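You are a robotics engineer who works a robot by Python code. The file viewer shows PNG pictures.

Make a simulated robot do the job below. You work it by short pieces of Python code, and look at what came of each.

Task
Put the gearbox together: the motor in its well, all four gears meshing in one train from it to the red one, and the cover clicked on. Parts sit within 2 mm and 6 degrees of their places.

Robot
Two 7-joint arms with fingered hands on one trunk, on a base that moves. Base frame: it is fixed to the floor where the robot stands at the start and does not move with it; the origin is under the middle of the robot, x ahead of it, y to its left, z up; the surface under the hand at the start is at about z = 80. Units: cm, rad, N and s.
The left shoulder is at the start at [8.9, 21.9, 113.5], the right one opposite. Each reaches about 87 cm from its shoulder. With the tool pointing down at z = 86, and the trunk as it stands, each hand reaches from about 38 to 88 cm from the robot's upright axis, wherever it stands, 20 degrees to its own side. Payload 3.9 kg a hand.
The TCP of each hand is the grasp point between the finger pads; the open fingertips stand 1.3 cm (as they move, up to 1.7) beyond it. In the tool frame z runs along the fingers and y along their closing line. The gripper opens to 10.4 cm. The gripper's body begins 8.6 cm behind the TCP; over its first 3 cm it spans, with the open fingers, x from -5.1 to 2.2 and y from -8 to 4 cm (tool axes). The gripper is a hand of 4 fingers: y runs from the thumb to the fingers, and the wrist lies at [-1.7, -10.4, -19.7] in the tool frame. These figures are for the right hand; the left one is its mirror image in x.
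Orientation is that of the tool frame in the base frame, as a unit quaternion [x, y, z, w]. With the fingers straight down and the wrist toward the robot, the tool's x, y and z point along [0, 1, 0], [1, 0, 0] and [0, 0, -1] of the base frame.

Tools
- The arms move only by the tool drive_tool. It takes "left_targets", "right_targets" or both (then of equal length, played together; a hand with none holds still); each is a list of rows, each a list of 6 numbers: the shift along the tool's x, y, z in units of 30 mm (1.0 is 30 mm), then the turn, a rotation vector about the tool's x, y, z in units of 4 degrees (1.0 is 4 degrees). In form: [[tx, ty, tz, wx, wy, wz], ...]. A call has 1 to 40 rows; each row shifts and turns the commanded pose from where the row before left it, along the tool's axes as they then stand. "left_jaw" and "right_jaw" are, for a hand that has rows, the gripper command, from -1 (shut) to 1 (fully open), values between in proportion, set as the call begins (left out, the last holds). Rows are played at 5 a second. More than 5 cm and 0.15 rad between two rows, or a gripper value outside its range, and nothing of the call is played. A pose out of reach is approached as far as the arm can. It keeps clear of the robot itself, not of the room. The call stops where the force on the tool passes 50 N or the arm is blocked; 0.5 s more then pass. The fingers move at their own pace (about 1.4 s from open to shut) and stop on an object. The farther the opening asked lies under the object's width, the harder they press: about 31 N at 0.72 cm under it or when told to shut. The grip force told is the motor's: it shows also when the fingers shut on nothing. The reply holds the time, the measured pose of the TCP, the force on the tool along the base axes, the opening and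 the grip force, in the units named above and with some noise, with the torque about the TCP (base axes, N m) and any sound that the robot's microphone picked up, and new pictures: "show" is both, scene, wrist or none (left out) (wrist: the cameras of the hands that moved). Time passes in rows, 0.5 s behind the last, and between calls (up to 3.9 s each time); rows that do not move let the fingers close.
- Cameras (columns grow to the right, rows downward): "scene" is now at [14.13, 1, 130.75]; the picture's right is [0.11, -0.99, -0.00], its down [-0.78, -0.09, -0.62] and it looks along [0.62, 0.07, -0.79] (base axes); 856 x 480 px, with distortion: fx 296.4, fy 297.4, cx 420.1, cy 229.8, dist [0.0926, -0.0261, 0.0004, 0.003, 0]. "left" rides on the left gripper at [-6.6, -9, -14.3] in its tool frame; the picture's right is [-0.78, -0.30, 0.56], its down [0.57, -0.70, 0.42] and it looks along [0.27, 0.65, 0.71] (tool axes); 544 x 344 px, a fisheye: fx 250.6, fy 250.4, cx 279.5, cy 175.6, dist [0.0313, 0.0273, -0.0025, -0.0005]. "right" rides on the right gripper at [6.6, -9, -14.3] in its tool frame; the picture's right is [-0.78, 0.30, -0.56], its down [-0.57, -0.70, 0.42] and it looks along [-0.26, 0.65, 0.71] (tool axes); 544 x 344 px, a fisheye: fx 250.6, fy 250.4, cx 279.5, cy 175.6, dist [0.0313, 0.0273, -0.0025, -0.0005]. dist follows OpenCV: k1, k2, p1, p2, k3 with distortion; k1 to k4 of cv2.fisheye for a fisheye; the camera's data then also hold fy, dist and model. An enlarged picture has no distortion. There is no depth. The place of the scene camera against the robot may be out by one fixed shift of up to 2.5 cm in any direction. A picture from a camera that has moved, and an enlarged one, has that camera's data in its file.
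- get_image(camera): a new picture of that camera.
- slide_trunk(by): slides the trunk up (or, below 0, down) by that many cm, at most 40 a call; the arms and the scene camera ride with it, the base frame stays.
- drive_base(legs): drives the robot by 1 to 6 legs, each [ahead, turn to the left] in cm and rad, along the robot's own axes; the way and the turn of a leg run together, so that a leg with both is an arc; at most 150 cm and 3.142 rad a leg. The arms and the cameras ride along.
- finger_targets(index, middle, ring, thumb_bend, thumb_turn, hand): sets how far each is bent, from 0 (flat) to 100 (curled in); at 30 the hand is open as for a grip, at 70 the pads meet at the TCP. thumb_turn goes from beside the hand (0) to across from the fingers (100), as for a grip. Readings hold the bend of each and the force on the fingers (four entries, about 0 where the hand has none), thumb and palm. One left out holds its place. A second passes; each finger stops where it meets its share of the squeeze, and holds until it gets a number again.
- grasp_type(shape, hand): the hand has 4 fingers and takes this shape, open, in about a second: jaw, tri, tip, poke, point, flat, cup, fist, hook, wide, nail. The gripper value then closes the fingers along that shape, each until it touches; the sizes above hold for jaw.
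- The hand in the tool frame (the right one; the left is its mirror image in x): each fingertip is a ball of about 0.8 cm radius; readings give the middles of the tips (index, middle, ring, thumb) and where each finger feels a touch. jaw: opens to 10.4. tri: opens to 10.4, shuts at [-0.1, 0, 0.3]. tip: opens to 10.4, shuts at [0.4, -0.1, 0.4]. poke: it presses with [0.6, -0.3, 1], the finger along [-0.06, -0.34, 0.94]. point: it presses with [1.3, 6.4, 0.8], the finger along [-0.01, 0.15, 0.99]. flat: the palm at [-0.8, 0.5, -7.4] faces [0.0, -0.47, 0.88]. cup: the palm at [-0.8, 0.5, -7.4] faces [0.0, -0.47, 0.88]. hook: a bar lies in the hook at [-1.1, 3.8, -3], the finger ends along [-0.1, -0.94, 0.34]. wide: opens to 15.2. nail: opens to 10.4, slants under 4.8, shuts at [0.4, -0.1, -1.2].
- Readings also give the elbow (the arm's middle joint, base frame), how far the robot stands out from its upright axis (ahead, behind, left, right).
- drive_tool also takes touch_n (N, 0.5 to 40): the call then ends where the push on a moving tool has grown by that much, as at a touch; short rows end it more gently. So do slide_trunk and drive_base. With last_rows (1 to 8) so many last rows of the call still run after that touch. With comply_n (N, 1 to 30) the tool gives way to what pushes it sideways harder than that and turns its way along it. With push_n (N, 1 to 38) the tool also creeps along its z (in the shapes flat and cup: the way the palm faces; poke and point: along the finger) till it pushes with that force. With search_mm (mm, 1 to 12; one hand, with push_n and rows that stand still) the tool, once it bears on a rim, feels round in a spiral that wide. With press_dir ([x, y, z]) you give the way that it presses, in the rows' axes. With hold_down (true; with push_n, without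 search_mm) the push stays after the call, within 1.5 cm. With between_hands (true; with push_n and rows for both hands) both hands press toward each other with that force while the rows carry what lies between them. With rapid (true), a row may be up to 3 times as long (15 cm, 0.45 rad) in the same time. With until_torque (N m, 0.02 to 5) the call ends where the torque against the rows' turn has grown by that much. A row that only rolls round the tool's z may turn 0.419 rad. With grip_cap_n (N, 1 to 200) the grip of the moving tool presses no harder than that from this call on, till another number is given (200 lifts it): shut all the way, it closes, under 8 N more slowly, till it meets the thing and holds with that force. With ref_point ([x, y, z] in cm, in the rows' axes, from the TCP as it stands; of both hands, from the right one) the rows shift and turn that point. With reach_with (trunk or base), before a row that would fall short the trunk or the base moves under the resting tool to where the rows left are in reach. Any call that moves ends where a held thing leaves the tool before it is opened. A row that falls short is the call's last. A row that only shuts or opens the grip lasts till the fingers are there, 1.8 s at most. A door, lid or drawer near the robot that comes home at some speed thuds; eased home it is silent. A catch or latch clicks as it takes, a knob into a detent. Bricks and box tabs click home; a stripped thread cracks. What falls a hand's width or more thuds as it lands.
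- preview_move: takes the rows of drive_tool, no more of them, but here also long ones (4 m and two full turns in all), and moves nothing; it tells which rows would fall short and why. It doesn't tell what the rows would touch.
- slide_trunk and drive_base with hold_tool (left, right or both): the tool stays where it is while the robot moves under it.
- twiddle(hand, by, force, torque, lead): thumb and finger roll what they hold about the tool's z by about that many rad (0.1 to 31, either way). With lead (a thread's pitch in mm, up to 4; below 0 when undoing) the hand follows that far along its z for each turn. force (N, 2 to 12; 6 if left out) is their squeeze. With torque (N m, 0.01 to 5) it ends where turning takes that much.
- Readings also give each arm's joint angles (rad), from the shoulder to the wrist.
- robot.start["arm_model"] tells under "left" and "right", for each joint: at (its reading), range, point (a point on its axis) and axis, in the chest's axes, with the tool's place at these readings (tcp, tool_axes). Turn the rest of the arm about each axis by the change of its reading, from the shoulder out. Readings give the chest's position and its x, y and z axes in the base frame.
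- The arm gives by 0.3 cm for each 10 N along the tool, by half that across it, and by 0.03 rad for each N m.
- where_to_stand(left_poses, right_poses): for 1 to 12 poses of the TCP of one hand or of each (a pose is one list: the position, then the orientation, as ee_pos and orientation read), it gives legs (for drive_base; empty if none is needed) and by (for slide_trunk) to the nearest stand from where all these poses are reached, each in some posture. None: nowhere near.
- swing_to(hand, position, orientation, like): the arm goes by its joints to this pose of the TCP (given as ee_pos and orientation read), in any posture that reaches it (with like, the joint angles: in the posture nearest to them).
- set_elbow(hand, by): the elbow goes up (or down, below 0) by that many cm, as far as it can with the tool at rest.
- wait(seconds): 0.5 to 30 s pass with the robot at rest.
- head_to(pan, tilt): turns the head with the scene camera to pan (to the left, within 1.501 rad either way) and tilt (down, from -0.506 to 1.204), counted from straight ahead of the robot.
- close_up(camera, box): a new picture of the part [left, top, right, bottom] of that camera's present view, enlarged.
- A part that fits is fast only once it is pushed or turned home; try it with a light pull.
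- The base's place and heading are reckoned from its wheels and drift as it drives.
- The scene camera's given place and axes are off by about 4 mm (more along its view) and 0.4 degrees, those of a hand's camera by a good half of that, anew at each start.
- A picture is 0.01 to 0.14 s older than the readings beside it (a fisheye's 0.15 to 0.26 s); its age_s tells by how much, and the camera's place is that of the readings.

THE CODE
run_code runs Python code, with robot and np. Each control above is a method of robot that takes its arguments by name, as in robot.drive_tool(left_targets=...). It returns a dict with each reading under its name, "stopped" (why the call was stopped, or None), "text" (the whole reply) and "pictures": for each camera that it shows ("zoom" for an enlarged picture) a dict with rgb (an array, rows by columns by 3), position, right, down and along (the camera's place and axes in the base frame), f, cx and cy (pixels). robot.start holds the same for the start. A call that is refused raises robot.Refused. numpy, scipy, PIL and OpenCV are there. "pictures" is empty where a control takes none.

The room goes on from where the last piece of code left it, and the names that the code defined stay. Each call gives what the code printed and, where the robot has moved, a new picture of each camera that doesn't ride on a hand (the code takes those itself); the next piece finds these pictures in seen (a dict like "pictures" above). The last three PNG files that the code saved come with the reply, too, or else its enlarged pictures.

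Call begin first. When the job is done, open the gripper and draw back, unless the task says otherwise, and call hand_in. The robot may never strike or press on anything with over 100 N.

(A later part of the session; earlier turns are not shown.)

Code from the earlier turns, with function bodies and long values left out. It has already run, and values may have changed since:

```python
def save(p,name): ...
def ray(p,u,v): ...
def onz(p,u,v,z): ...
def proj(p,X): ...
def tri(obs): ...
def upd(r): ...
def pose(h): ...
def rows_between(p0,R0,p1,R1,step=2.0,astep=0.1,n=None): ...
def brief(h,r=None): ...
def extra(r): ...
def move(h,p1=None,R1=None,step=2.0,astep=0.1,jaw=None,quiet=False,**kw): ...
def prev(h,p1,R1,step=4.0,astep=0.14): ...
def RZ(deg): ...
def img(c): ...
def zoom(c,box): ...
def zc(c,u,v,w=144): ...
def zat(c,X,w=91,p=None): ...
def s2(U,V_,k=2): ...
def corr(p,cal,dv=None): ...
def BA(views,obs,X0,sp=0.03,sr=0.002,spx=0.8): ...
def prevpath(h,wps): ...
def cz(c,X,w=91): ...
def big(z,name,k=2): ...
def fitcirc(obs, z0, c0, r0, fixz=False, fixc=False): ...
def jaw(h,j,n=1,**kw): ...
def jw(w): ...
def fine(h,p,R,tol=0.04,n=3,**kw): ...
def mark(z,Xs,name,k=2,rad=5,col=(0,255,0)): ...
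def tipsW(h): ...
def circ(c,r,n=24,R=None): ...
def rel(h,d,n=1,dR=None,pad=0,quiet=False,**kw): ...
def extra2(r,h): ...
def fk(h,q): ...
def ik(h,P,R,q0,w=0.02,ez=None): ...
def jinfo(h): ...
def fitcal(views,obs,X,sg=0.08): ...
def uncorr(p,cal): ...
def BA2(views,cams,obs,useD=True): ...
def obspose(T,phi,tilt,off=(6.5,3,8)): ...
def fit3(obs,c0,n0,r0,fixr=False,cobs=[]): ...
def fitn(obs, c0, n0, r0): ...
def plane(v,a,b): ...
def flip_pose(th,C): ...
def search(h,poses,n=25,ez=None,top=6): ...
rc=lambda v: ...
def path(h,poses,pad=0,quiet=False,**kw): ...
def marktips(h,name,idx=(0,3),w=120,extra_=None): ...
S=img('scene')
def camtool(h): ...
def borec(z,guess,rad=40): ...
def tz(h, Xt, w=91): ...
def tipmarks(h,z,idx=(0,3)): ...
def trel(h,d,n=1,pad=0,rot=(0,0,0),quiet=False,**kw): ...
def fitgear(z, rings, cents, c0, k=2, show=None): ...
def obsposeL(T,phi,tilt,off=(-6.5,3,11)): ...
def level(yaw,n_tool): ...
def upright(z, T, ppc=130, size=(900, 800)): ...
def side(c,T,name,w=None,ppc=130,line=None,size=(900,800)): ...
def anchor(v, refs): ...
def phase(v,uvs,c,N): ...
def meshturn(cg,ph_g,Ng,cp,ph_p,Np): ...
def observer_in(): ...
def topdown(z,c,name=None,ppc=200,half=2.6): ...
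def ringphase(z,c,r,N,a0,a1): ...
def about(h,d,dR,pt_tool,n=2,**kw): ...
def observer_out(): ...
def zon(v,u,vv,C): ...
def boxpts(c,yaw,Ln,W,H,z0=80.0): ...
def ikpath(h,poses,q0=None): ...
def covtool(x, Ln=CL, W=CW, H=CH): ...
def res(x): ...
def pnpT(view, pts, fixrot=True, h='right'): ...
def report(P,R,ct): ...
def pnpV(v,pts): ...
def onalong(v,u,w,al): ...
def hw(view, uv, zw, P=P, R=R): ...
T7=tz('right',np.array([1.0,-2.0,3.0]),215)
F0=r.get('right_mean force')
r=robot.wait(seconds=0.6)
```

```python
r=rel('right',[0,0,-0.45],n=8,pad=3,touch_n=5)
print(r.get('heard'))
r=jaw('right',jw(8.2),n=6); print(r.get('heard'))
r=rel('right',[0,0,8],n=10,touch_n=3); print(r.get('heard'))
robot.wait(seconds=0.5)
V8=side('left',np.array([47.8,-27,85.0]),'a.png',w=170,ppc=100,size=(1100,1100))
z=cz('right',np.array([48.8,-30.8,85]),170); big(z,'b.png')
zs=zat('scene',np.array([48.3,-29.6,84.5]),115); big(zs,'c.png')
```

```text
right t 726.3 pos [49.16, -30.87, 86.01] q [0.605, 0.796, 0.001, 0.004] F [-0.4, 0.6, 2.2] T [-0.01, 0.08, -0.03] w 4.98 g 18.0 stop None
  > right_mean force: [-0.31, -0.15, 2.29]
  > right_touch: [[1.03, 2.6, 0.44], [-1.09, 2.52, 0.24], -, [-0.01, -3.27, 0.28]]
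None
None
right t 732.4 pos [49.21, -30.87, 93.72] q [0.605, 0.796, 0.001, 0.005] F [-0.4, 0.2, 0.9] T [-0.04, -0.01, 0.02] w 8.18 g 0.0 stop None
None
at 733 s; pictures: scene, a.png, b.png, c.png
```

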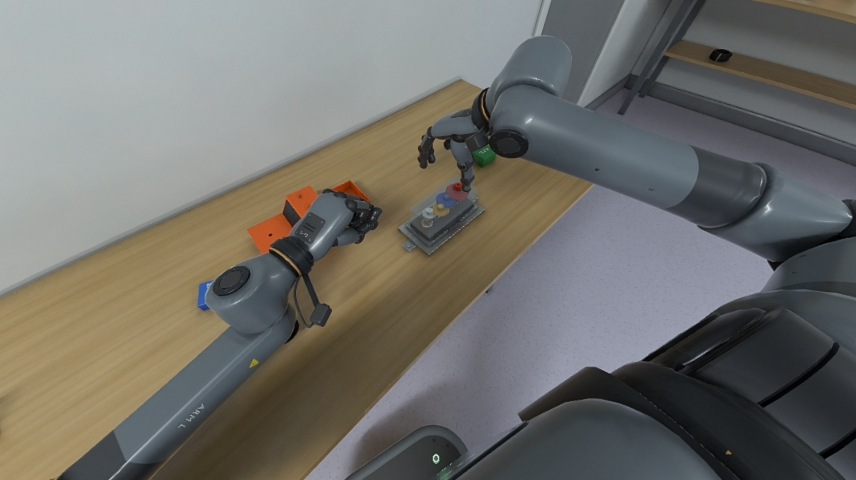

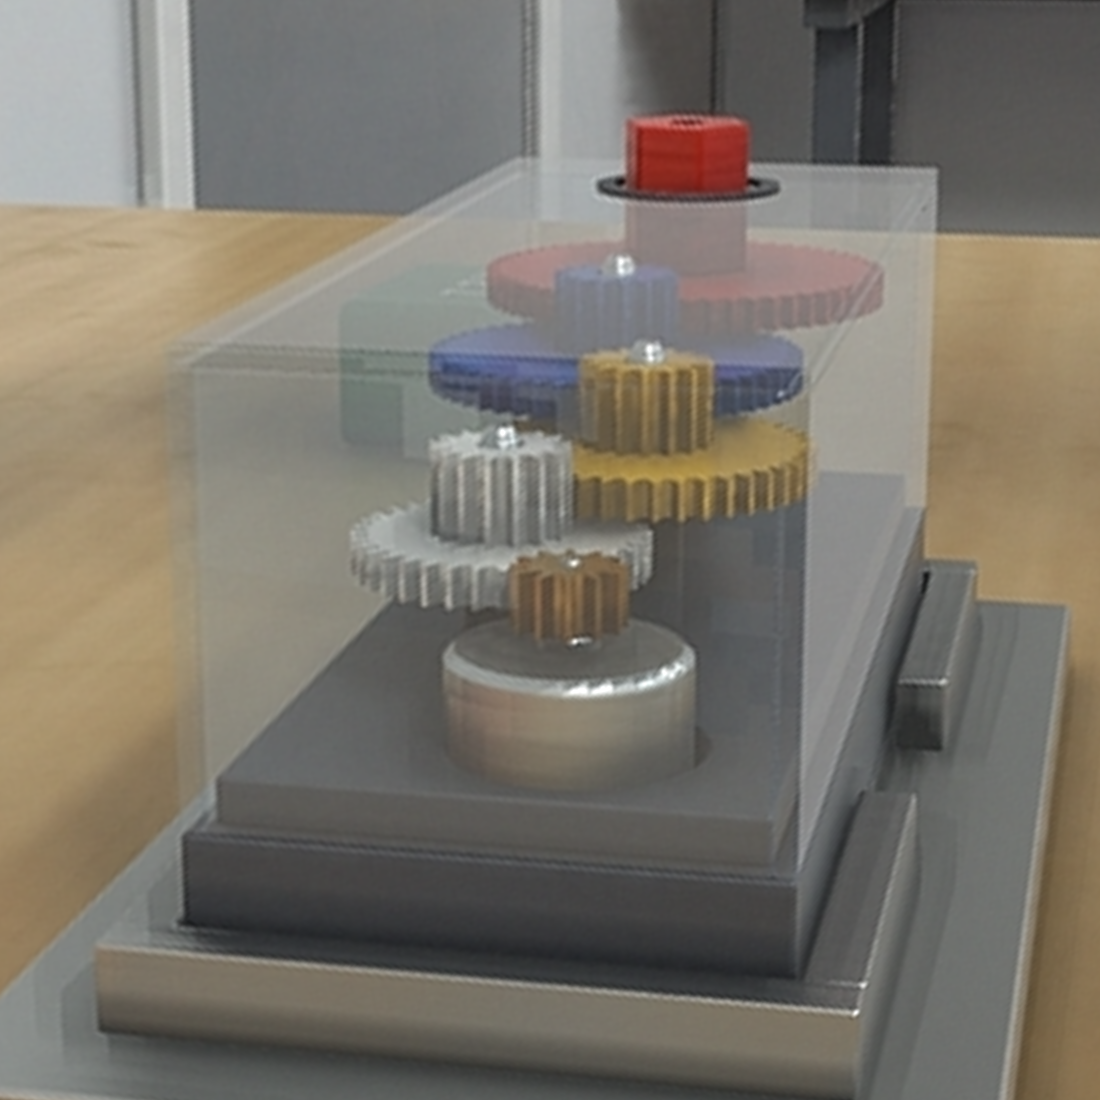

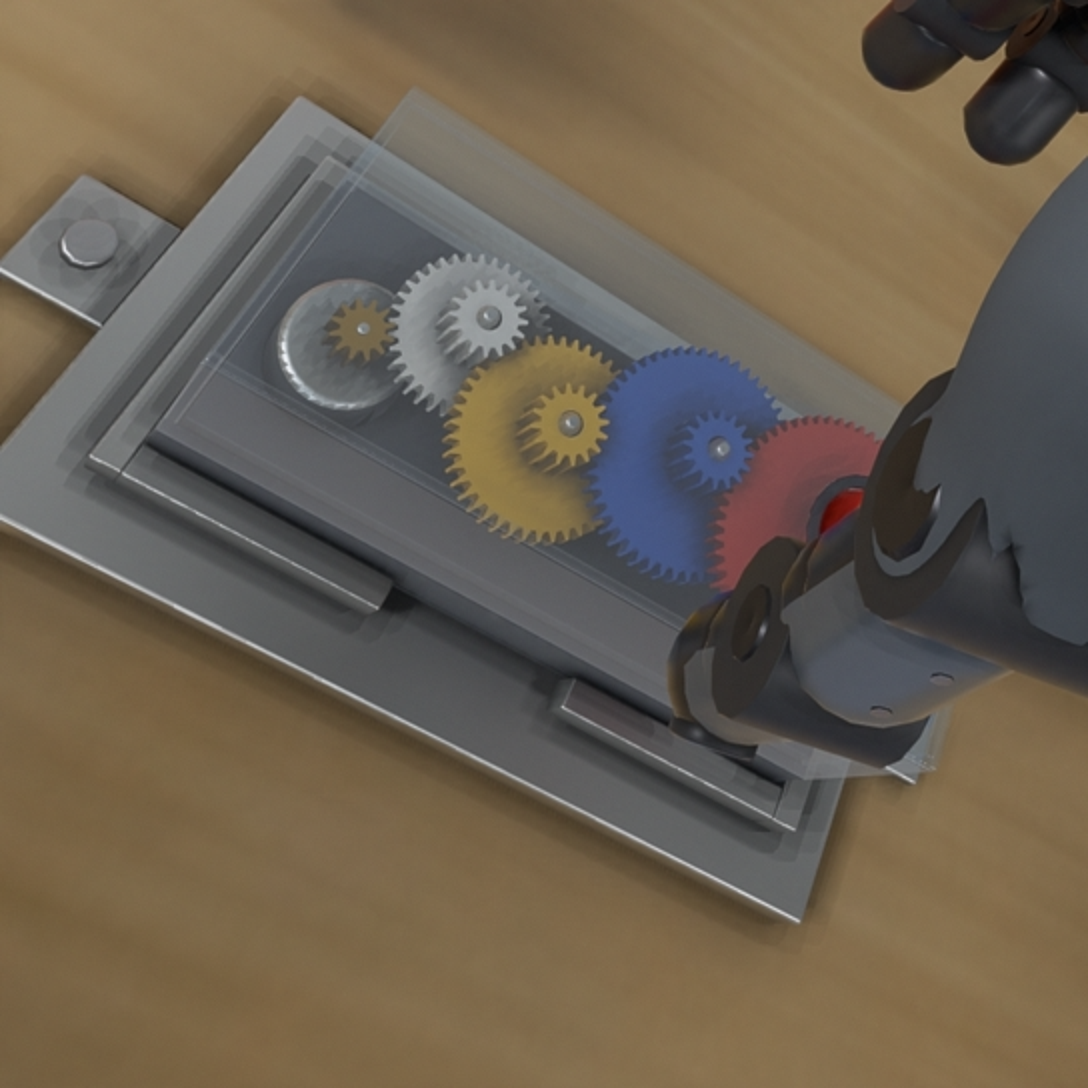

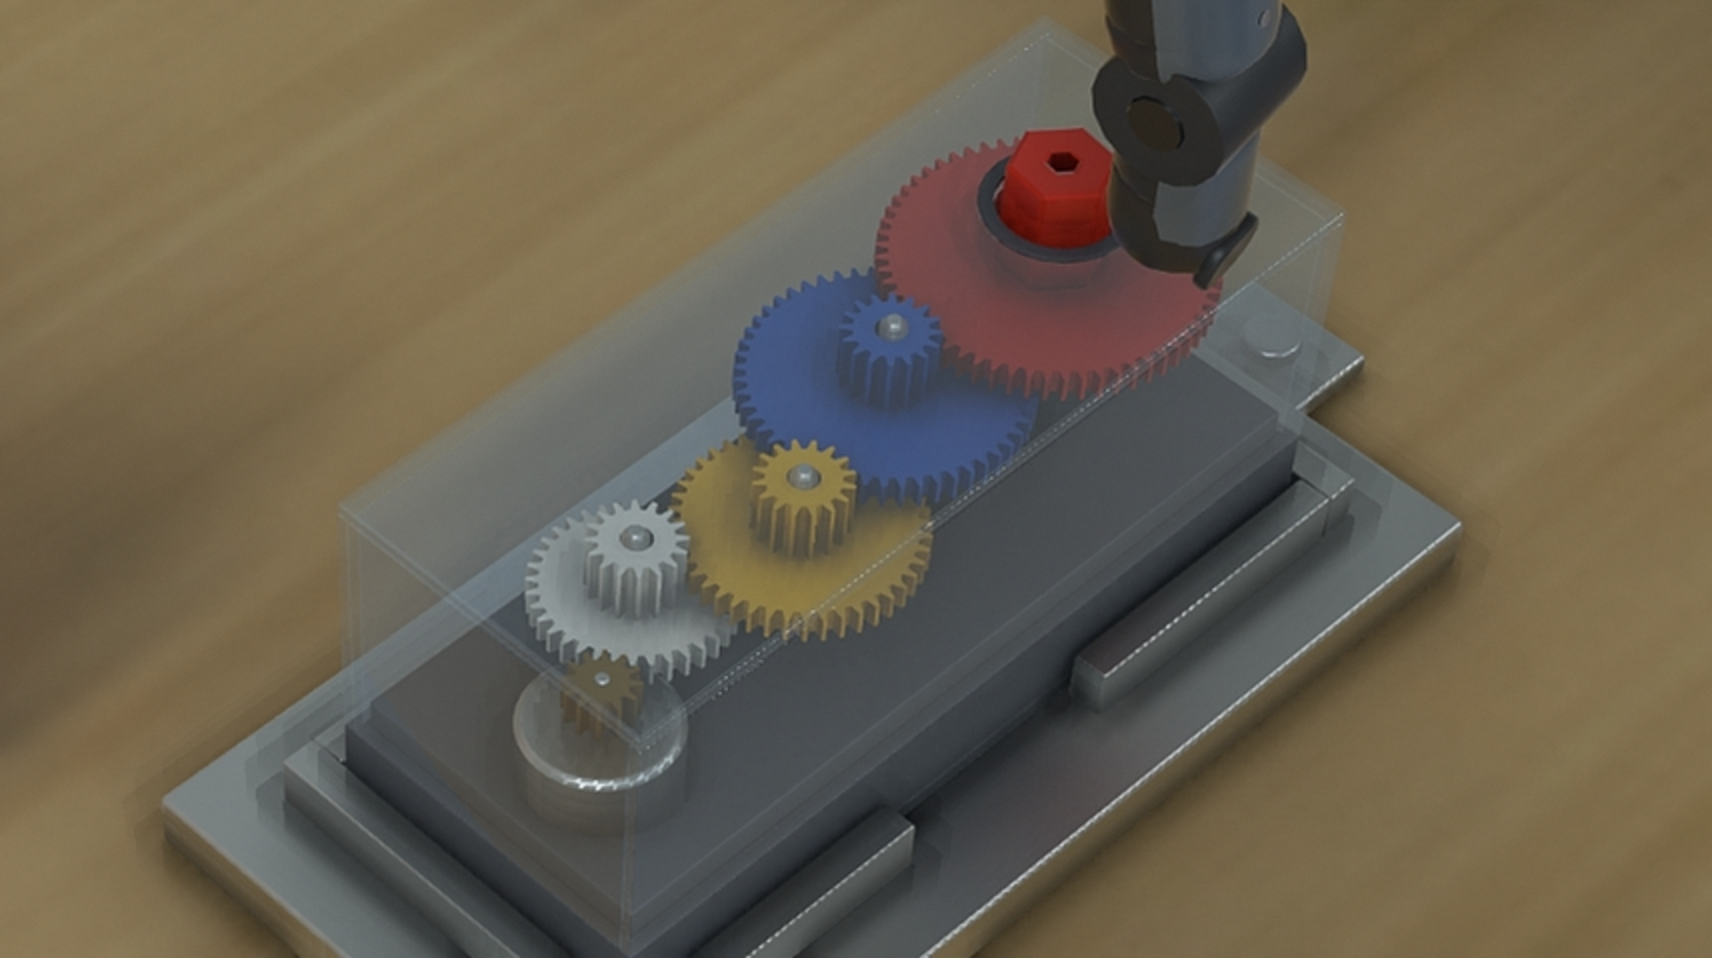

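```python
r=rel('right',[0,0,6],n=5)
r=move('right',np.array([48,-48,102]),RZ(0),step=2.0)
jinfo('right')
observer_out()
for h in ('left','right'):
    upd(robot.grasp_type(shape='jaw',hand=h)); jaw(h,1,n=3); brief(h)
zs=zat('scene',np.array([48.3,-29.6,84.5]),115); save(zs,'a.png')
r=robot.head_to(pan=0.35,tilt=0.9); upd(r)
save(img('scene'),'b.png'); save(S,'c.png')
```

```text
right t 734.2 pos [49.2, -30.89, 99.75] q [0.605, 0.796, 0.001, 0.005] F [0.9, 0.6, -0.4] T [0.03, -0.03, 0.03] w 8.18 g 0.0 stop None
right t 736.4 pos [48.13, -48.22, 101.67] q [0.705, 0.709, 0.003, 0.0] F [0.8, -0.7, 0.5] T [0.03, 0.02, -0.03] w 8.18 g 0.0 stop None
  > right joints allow a turn about the tool's z of: [1.745, -1.92]
   q [-0.188, 1.276, 0.578, 2.068, 1.307, -1.417, 0.278] elbow [6.43, -50.68, 105.37]
left t 741.4 pos [47.99, 48.09, 99.83] q [0.708, 0.706, -0.001, 0.0] F [-0.9, 0.7, 0.5] T [0.02, 0.03, 0.0] w 0.0 g 0.1 stop None
left t 743.0 pos [47.99, 48.05, 99.87] q [0.708, 0.706, -0.001, 0.0] F [-0.4, 0.4, 0.3] T [0.01, 0.01, -0.01] w 10.0 g 0.1 stop None
right t 744.8 pos [48.04, -48.08, 101.82] q [0.705, 0.709, 0.002, 0.0] F [-0.6, -0.8, -0.3] T [0.0, 0.0, -0.01] w 9.41 g 0.0 stop None
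at 747 s; pictures: scene, a.png, b.png, c.png
```

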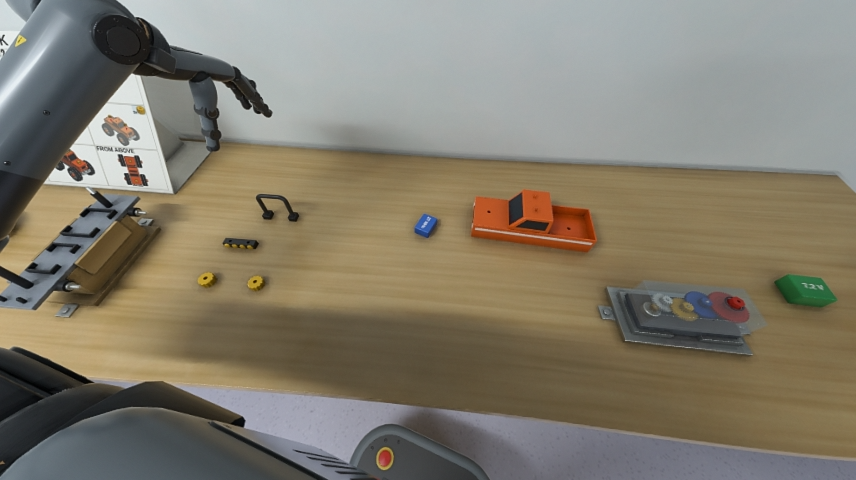

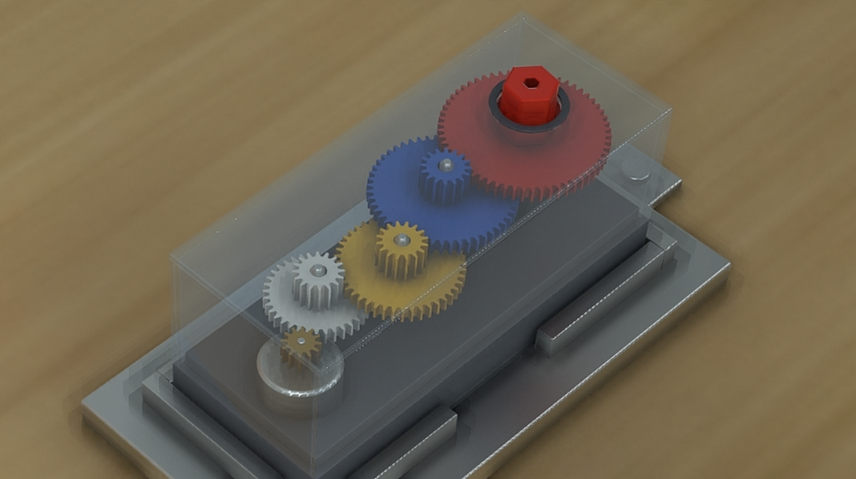

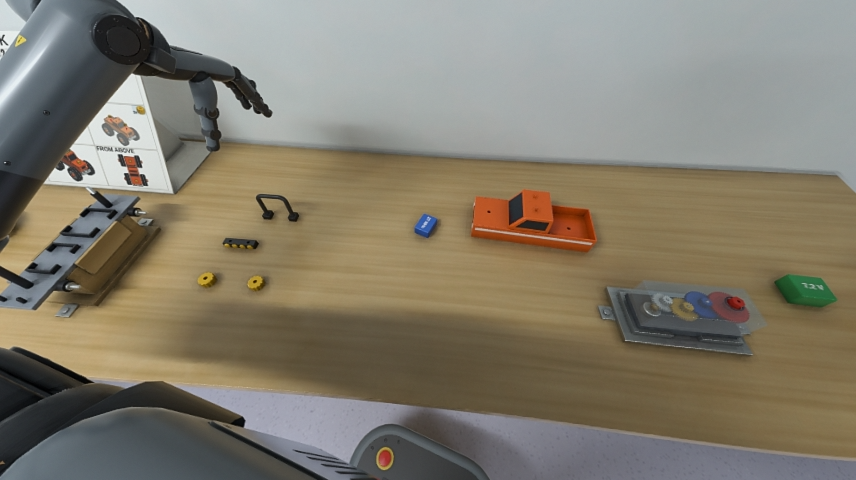

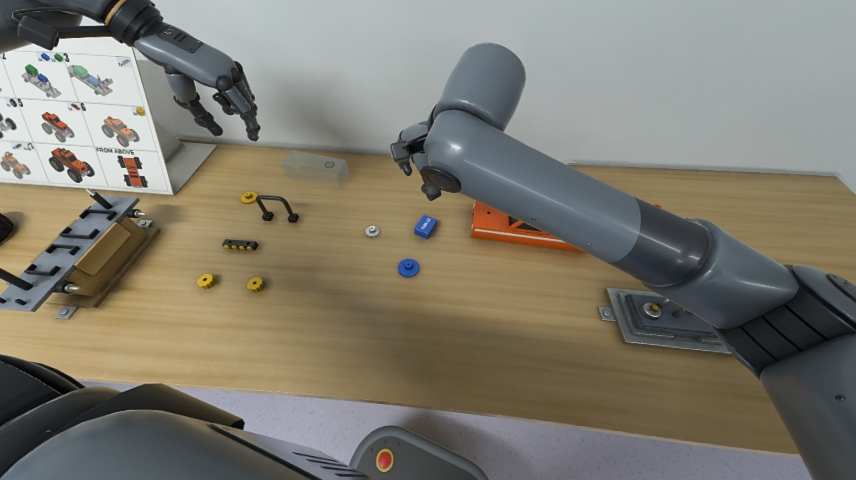

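Request:
hand_in()

```text
Handed in.
```

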